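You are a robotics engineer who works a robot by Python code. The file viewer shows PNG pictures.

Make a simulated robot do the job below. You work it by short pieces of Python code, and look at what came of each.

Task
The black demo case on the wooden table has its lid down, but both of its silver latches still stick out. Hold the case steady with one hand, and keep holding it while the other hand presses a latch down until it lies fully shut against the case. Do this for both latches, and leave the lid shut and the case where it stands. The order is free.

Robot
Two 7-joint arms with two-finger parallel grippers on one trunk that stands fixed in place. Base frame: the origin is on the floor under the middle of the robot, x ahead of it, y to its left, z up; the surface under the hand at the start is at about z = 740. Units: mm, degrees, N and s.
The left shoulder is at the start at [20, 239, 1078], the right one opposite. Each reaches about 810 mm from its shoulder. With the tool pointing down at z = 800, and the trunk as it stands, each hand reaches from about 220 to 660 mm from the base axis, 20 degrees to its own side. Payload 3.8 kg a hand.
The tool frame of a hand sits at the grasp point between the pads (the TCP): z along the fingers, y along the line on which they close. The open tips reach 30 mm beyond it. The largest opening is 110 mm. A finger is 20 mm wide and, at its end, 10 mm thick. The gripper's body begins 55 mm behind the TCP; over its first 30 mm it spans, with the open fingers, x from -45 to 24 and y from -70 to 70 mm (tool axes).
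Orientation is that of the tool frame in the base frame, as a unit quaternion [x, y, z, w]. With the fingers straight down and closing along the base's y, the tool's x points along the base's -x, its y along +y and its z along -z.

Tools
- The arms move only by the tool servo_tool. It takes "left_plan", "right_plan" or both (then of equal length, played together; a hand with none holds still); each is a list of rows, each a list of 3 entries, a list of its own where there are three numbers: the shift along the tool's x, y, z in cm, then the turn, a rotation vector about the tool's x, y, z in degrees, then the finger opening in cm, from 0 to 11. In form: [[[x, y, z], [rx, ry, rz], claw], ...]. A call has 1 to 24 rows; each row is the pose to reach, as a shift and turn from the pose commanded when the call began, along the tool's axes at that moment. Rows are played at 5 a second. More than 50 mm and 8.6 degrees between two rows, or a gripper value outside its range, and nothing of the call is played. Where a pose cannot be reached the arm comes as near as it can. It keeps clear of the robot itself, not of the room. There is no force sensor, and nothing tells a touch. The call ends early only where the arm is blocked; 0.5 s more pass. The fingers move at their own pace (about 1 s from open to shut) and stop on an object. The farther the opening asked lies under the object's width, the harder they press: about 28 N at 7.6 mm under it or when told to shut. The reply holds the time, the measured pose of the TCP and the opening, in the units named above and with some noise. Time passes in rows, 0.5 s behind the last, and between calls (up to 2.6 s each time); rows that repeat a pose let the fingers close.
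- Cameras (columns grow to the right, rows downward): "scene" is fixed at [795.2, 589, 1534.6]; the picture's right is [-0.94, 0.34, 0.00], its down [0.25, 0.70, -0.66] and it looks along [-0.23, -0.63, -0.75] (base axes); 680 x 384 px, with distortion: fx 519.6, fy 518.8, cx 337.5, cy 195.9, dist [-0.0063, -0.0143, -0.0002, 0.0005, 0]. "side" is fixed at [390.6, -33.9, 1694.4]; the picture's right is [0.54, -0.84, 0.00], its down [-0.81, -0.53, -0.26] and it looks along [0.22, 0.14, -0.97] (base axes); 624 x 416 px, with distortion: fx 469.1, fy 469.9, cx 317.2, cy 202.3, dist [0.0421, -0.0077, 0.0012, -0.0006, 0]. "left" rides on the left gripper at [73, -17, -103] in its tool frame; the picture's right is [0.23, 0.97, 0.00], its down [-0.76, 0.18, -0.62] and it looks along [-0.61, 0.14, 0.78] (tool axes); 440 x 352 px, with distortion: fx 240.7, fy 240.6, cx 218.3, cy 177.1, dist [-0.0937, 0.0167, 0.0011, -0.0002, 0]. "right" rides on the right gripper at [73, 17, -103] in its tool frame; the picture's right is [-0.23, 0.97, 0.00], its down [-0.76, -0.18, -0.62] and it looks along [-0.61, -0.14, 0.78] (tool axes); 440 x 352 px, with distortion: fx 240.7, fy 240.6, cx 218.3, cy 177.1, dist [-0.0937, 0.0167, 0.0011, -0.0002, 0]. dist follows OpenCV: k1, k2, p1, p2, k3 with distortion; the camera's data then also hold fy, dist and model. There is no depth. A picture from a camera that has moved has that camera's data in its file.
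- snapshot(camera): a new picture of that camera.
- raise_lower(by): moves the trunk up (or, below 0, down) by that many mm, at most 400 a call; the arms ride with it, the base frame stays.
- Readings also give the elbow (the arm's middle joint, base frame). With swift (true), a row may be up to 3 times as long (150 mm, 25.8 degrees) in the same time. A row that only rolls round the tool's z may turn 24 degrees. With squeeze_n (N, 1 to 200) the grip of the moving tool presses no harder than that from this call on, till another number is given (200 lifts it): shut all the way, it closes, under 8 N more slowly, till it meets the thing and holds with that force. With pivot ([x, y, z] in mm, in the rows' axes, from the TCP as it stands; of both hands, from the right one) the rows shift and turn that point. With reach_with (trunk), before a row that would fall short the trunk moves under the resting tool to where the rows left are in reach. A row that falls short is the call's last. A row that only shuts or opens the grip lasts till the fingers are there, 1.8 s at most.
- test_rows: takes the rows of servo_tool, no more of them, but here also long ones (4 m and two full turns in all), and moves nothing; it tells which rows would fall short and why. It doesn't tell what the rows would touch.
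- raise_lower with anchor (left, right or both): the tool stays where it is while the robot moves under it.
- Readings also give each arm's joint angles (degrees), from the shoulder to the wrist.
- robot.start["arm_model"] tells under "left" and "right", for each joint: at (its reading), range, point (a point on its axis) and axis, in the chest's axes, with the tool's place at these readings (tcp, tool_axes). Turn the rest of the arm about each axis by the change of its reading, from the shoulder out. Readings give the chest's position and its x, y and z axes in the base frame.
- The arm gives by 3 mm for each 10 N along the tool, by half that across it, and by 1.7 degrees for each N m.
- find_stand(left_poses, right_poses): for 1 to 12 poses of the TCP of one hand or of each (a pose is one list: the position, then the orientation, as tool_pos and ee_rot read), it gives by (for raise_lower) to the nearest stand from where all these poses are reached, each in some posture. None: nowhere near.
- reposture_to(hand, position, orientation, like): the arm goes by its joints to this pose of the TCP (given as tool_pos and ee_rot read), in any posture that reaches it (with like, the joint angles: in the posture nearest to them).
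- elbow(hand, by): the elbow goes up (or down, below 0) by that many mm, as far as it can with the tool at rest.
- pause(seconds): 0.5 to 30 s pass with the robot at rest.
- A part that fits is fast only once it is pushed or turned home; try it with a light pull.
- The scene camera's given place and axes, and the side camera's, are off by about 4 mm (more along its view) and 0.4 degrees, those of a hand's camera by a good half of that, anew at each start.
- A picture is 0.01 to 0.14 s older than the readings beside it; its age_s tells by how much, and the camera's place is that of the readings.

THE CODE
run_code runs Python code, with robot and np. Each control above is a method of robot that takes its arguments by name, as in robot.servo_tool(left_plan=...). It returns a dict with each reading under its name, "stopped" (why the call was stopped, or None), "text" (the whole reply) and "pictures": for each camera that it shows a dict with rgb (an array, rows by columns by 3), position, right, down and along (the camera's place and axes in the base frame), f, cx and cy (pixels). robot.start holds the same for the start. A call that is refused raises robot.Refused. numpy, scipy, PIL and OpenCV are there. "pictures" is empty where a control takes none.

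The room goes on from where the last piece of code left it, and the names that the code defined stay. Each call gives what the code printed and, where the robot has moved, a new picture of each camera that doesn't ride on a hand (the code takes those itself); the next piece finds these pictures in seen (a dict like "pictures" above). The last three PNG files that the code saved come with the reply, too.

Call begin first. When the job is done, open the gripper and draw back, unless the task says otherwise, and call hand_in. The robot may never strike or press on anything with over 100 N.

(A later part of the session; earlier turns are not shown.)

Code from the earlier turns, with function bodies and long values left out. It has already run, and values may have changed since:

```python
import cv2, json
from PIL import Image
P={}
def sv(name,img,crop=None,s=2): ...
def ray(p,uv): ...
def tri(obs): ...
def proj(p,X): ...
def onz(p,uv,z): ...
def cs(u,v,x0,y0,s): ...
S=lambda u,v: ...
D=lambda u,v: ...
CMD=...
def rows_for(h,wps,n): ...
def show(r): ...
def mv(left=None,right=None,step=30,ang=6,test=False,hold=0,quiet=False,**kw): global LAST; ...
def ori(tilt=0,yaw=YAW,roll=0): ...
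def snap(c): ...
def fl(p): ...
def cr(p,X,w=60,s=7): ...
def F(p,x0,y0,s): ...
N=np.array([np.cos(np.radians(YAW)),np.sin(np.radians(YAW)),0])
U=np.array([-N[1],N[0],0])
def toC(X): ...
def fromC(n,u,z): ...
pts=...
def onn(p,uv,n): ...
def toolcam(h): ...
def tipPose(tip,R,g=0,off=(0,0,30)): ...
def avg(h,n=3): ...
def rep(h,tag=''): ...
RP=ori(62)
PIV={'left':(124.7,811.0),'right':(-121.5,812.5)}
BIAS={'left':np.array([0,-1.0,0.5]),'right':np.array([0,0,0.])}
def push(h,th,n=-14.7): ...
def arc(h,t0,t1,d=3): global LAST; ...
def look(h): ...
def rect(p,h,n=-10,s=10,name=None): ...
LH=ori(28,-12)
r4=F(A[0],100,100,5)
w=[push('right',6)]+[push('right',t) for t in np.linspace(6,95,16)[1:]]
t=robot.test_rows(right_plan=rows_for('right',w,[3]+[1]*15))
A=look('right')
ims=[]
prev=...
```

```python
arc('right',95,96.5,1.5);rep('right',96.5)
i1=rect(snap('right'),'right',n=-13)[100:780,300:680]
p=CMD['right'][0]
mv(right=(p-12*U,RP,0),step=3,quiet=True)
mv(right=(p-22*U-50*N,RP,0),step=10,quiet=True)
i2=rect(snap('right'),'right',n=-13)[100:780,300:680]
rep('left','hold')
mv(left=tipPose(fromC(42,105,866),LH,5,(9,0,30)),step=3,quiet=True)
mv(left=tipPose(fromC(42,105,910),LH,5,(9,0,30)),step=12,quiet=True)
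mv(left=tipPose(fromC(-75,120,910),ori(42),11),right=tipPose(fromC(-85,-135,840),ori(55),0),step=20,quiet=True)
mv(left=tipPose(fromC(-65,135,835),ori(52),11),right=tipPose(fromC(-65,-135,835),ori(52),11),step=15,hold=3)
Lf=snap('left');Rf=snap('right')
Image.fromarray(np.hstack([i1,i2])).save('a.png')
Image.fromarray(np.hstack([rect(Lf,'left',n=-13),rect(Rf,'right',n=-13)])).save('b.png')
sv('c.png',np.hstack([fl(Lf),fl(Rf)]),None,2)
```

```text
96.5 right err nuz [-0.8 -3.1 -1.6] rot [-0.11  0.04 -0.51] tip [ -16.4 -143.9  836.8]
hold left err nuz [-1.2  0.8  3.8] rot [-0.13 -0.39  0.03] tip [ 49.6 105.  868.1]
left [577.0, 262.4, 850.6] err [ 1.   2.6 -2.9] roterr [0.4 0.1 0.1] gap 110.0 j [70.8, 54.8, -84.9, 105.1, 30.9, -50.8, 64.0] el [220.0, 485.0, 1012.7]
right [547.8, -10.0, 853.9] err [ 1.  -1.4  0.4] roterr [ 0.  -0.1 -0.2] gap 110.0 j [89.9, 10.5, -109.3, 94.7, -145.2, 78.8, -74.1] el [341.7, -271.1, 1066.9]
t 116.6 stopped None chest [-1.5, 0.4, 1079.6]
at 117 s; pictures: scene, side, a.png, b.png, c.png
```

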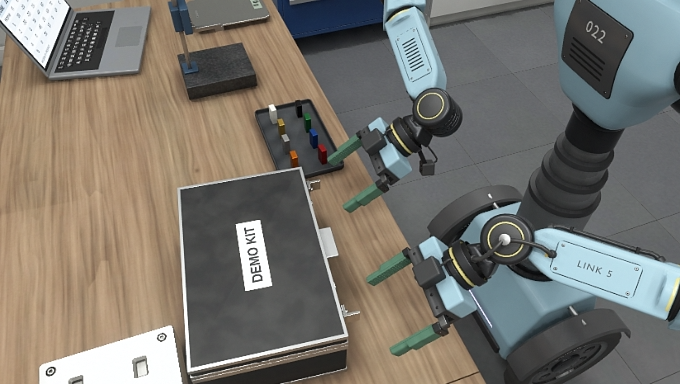

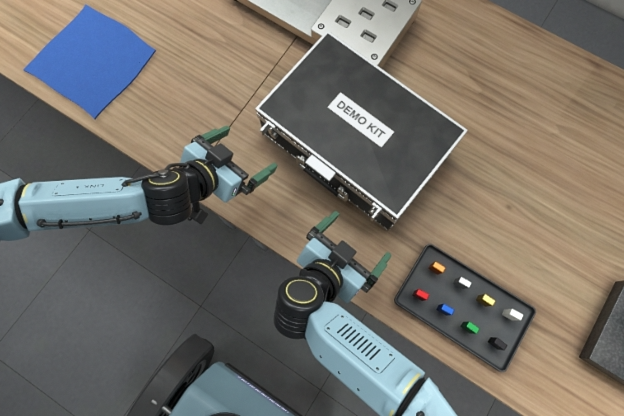

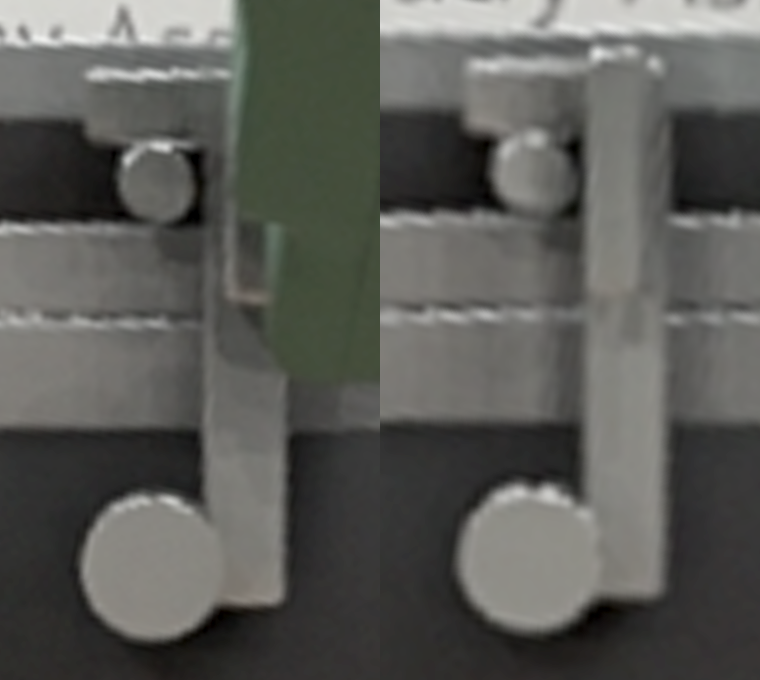

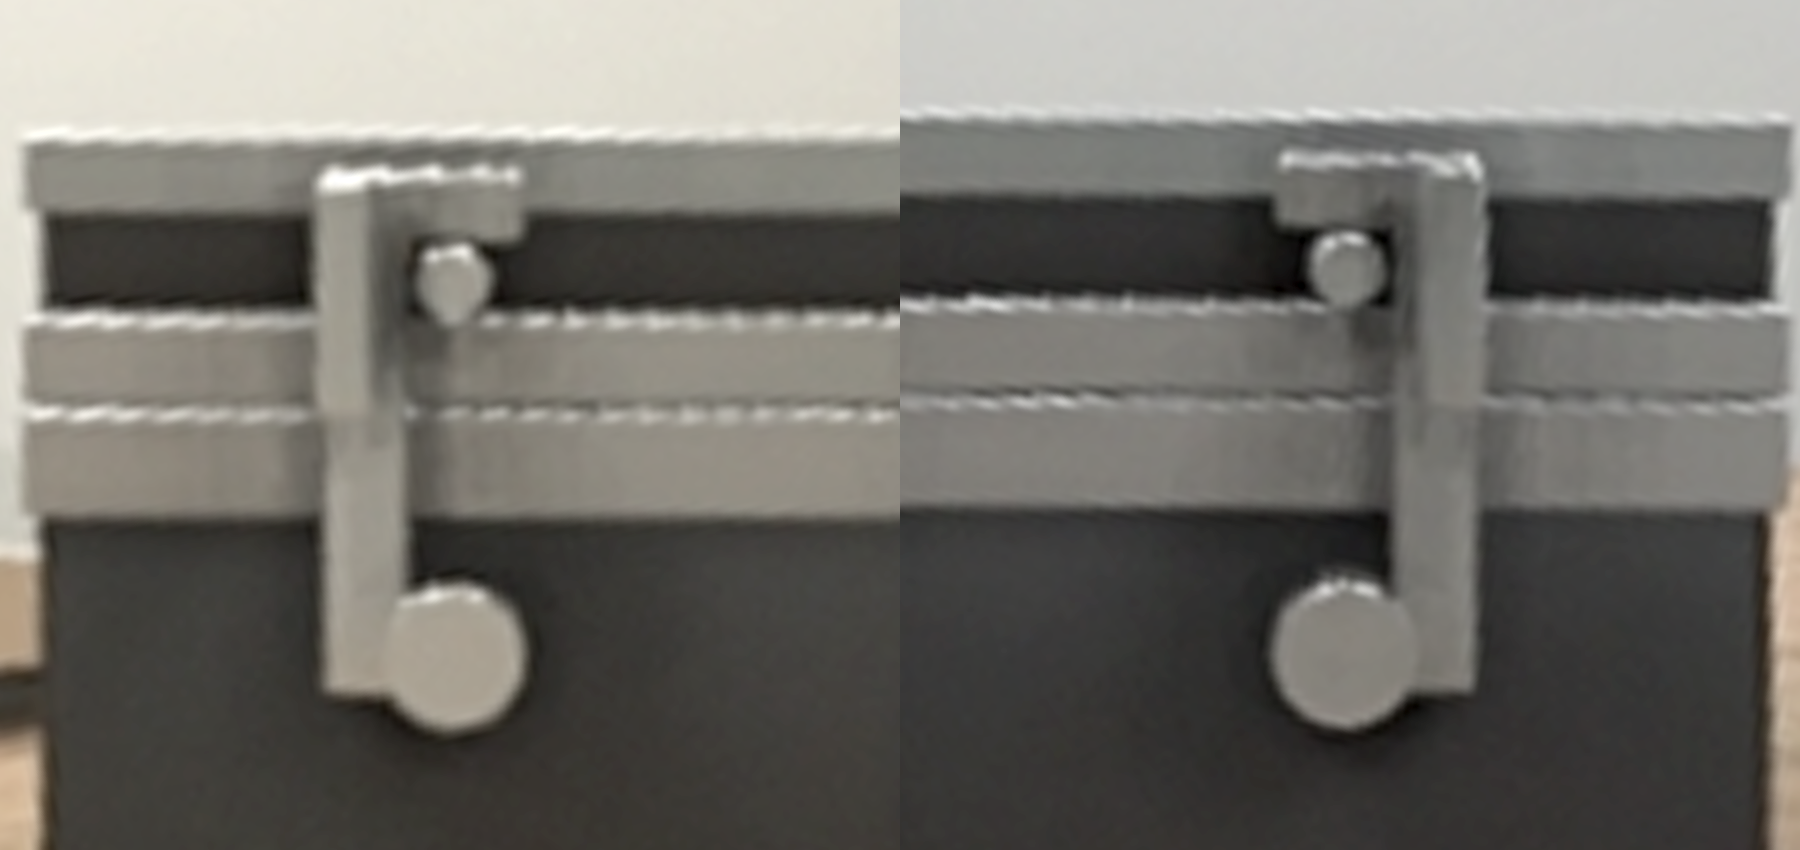

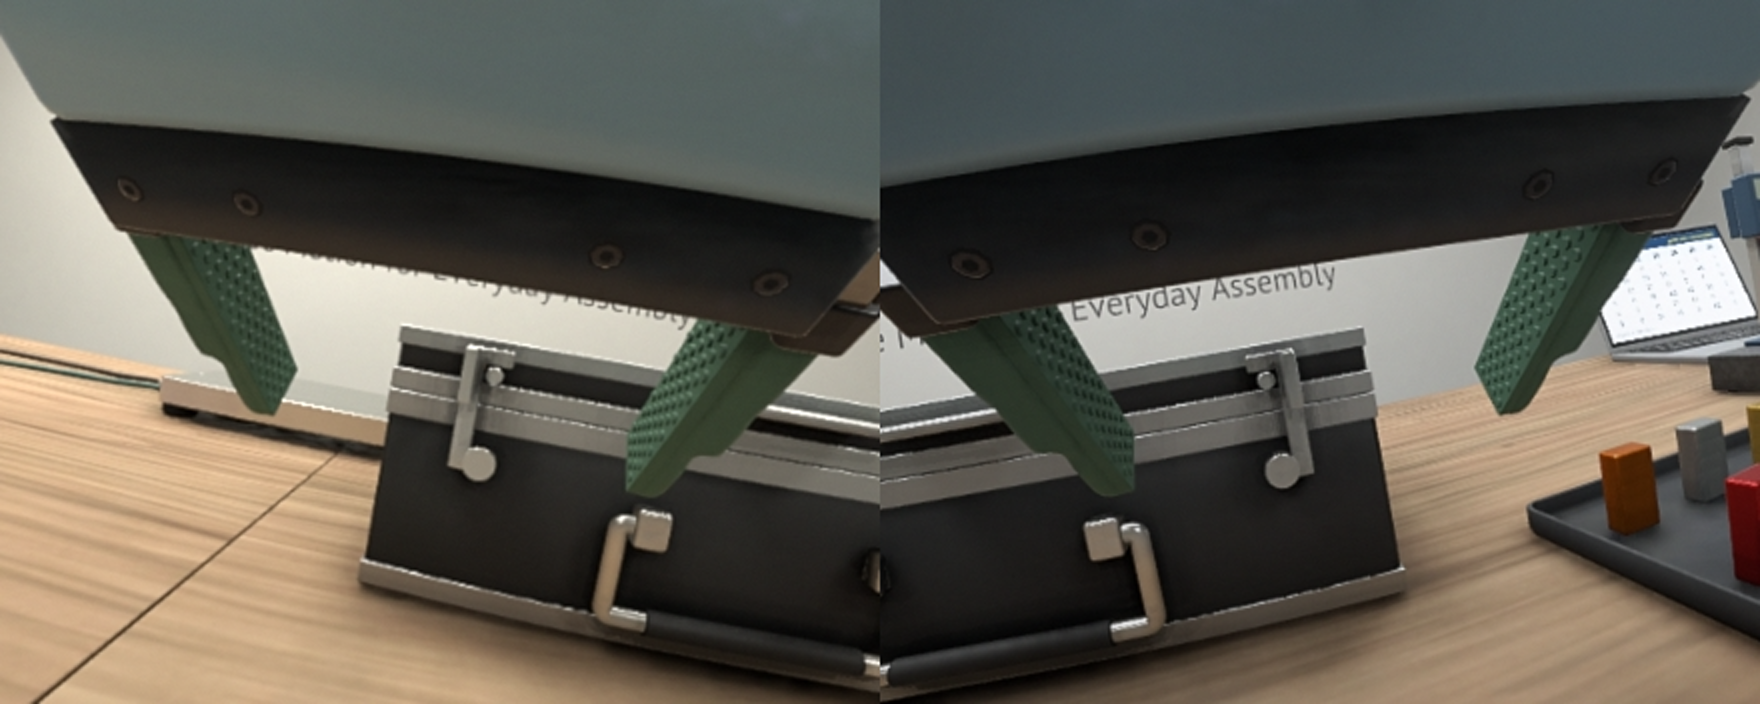

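```python
mv(left=([490,290,980],ori(25),11),right=([475,-90,980],ori(25),11),step=25)
robot.pause(seconds=2)
d=snap('side');Lf=snap('left');Rf=snap('right')
a=cv2.cvtColor(P['side']['rgb'][30:200,290:475],cv2.COLOR_RGB2GRAY).astype('f4');b=cv2.cvtColor(d['rgb'][30:200,290:475],cv2.COLOR_RGB2GRAY).astype('f4')
print('case shift px',cv2.phaseCorrelate(a,b))
Image.fromarray(np.hstack([rect(Lf,'left',n=-13,s=6),rect(Rf,'right',n=-13,s=6)])).save('b.png')
```

```text
left [491.4, 291.1, 979.1] err [ 1.4  1.1 -0.9] roterr [ 0.2  0.  -0.2] gap 110.0 j [92.0, 60.6, -79.6, 110.5, 77.9, -83.0, 43.6] el [203.7, 504.0, 1091.1]
right [473.6, -91.6, 978.9] err [-1.4 -1.6 -1.1] roterr [-0.   0.  -0.1] gap 110.0 j [103.7, 28.9, -93.3, 107.9, -102.4, 87.4, -94.4] el [309.6, -369.1, 1147.7]
t 118.5 stopped None chest [-0.1, 0.5, 1080.0]
case shift px ((0.05701706097390513, -0.05813700485091999), 0.9862429587929337)
at 120 s; pictures: scene, side, b.png
```

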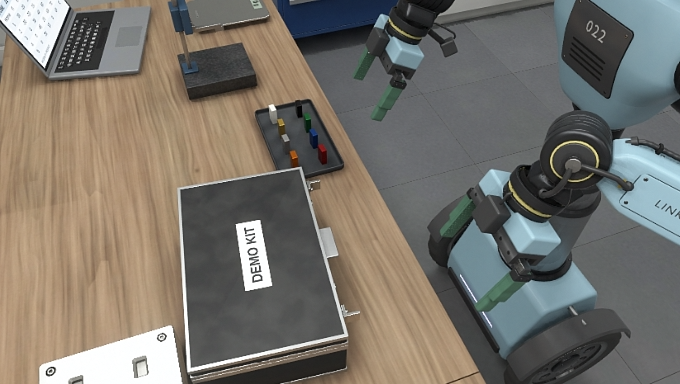

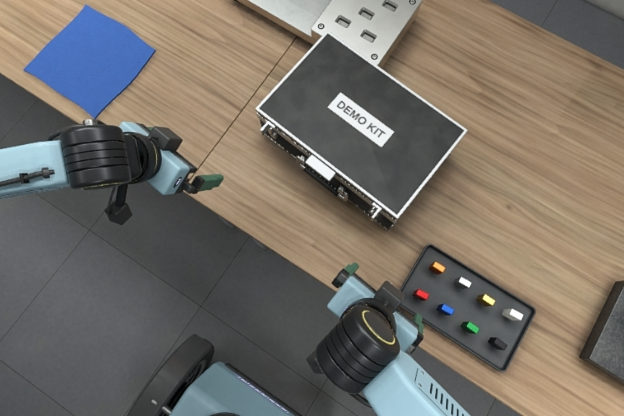

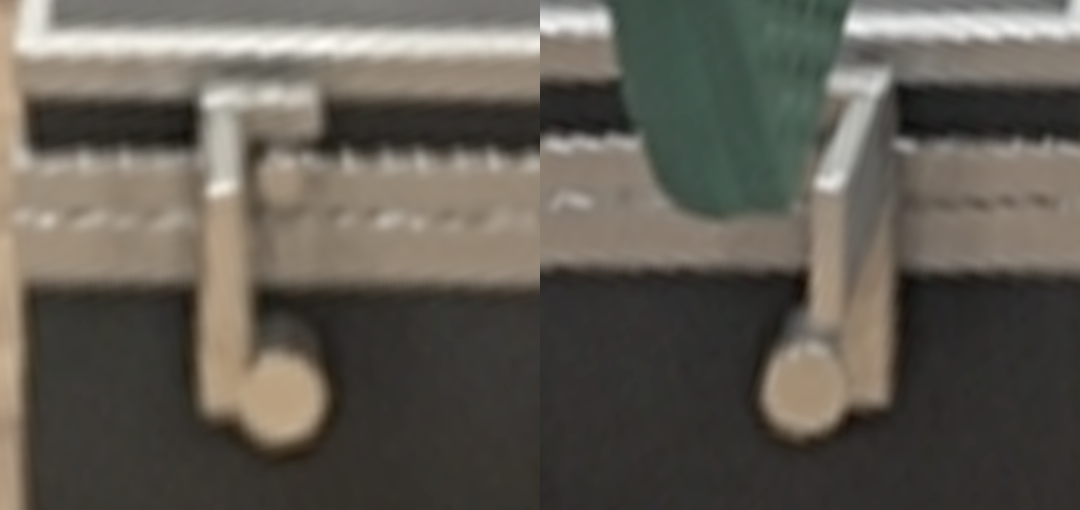

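Request:
hand_in()

```text
Handed in.
```

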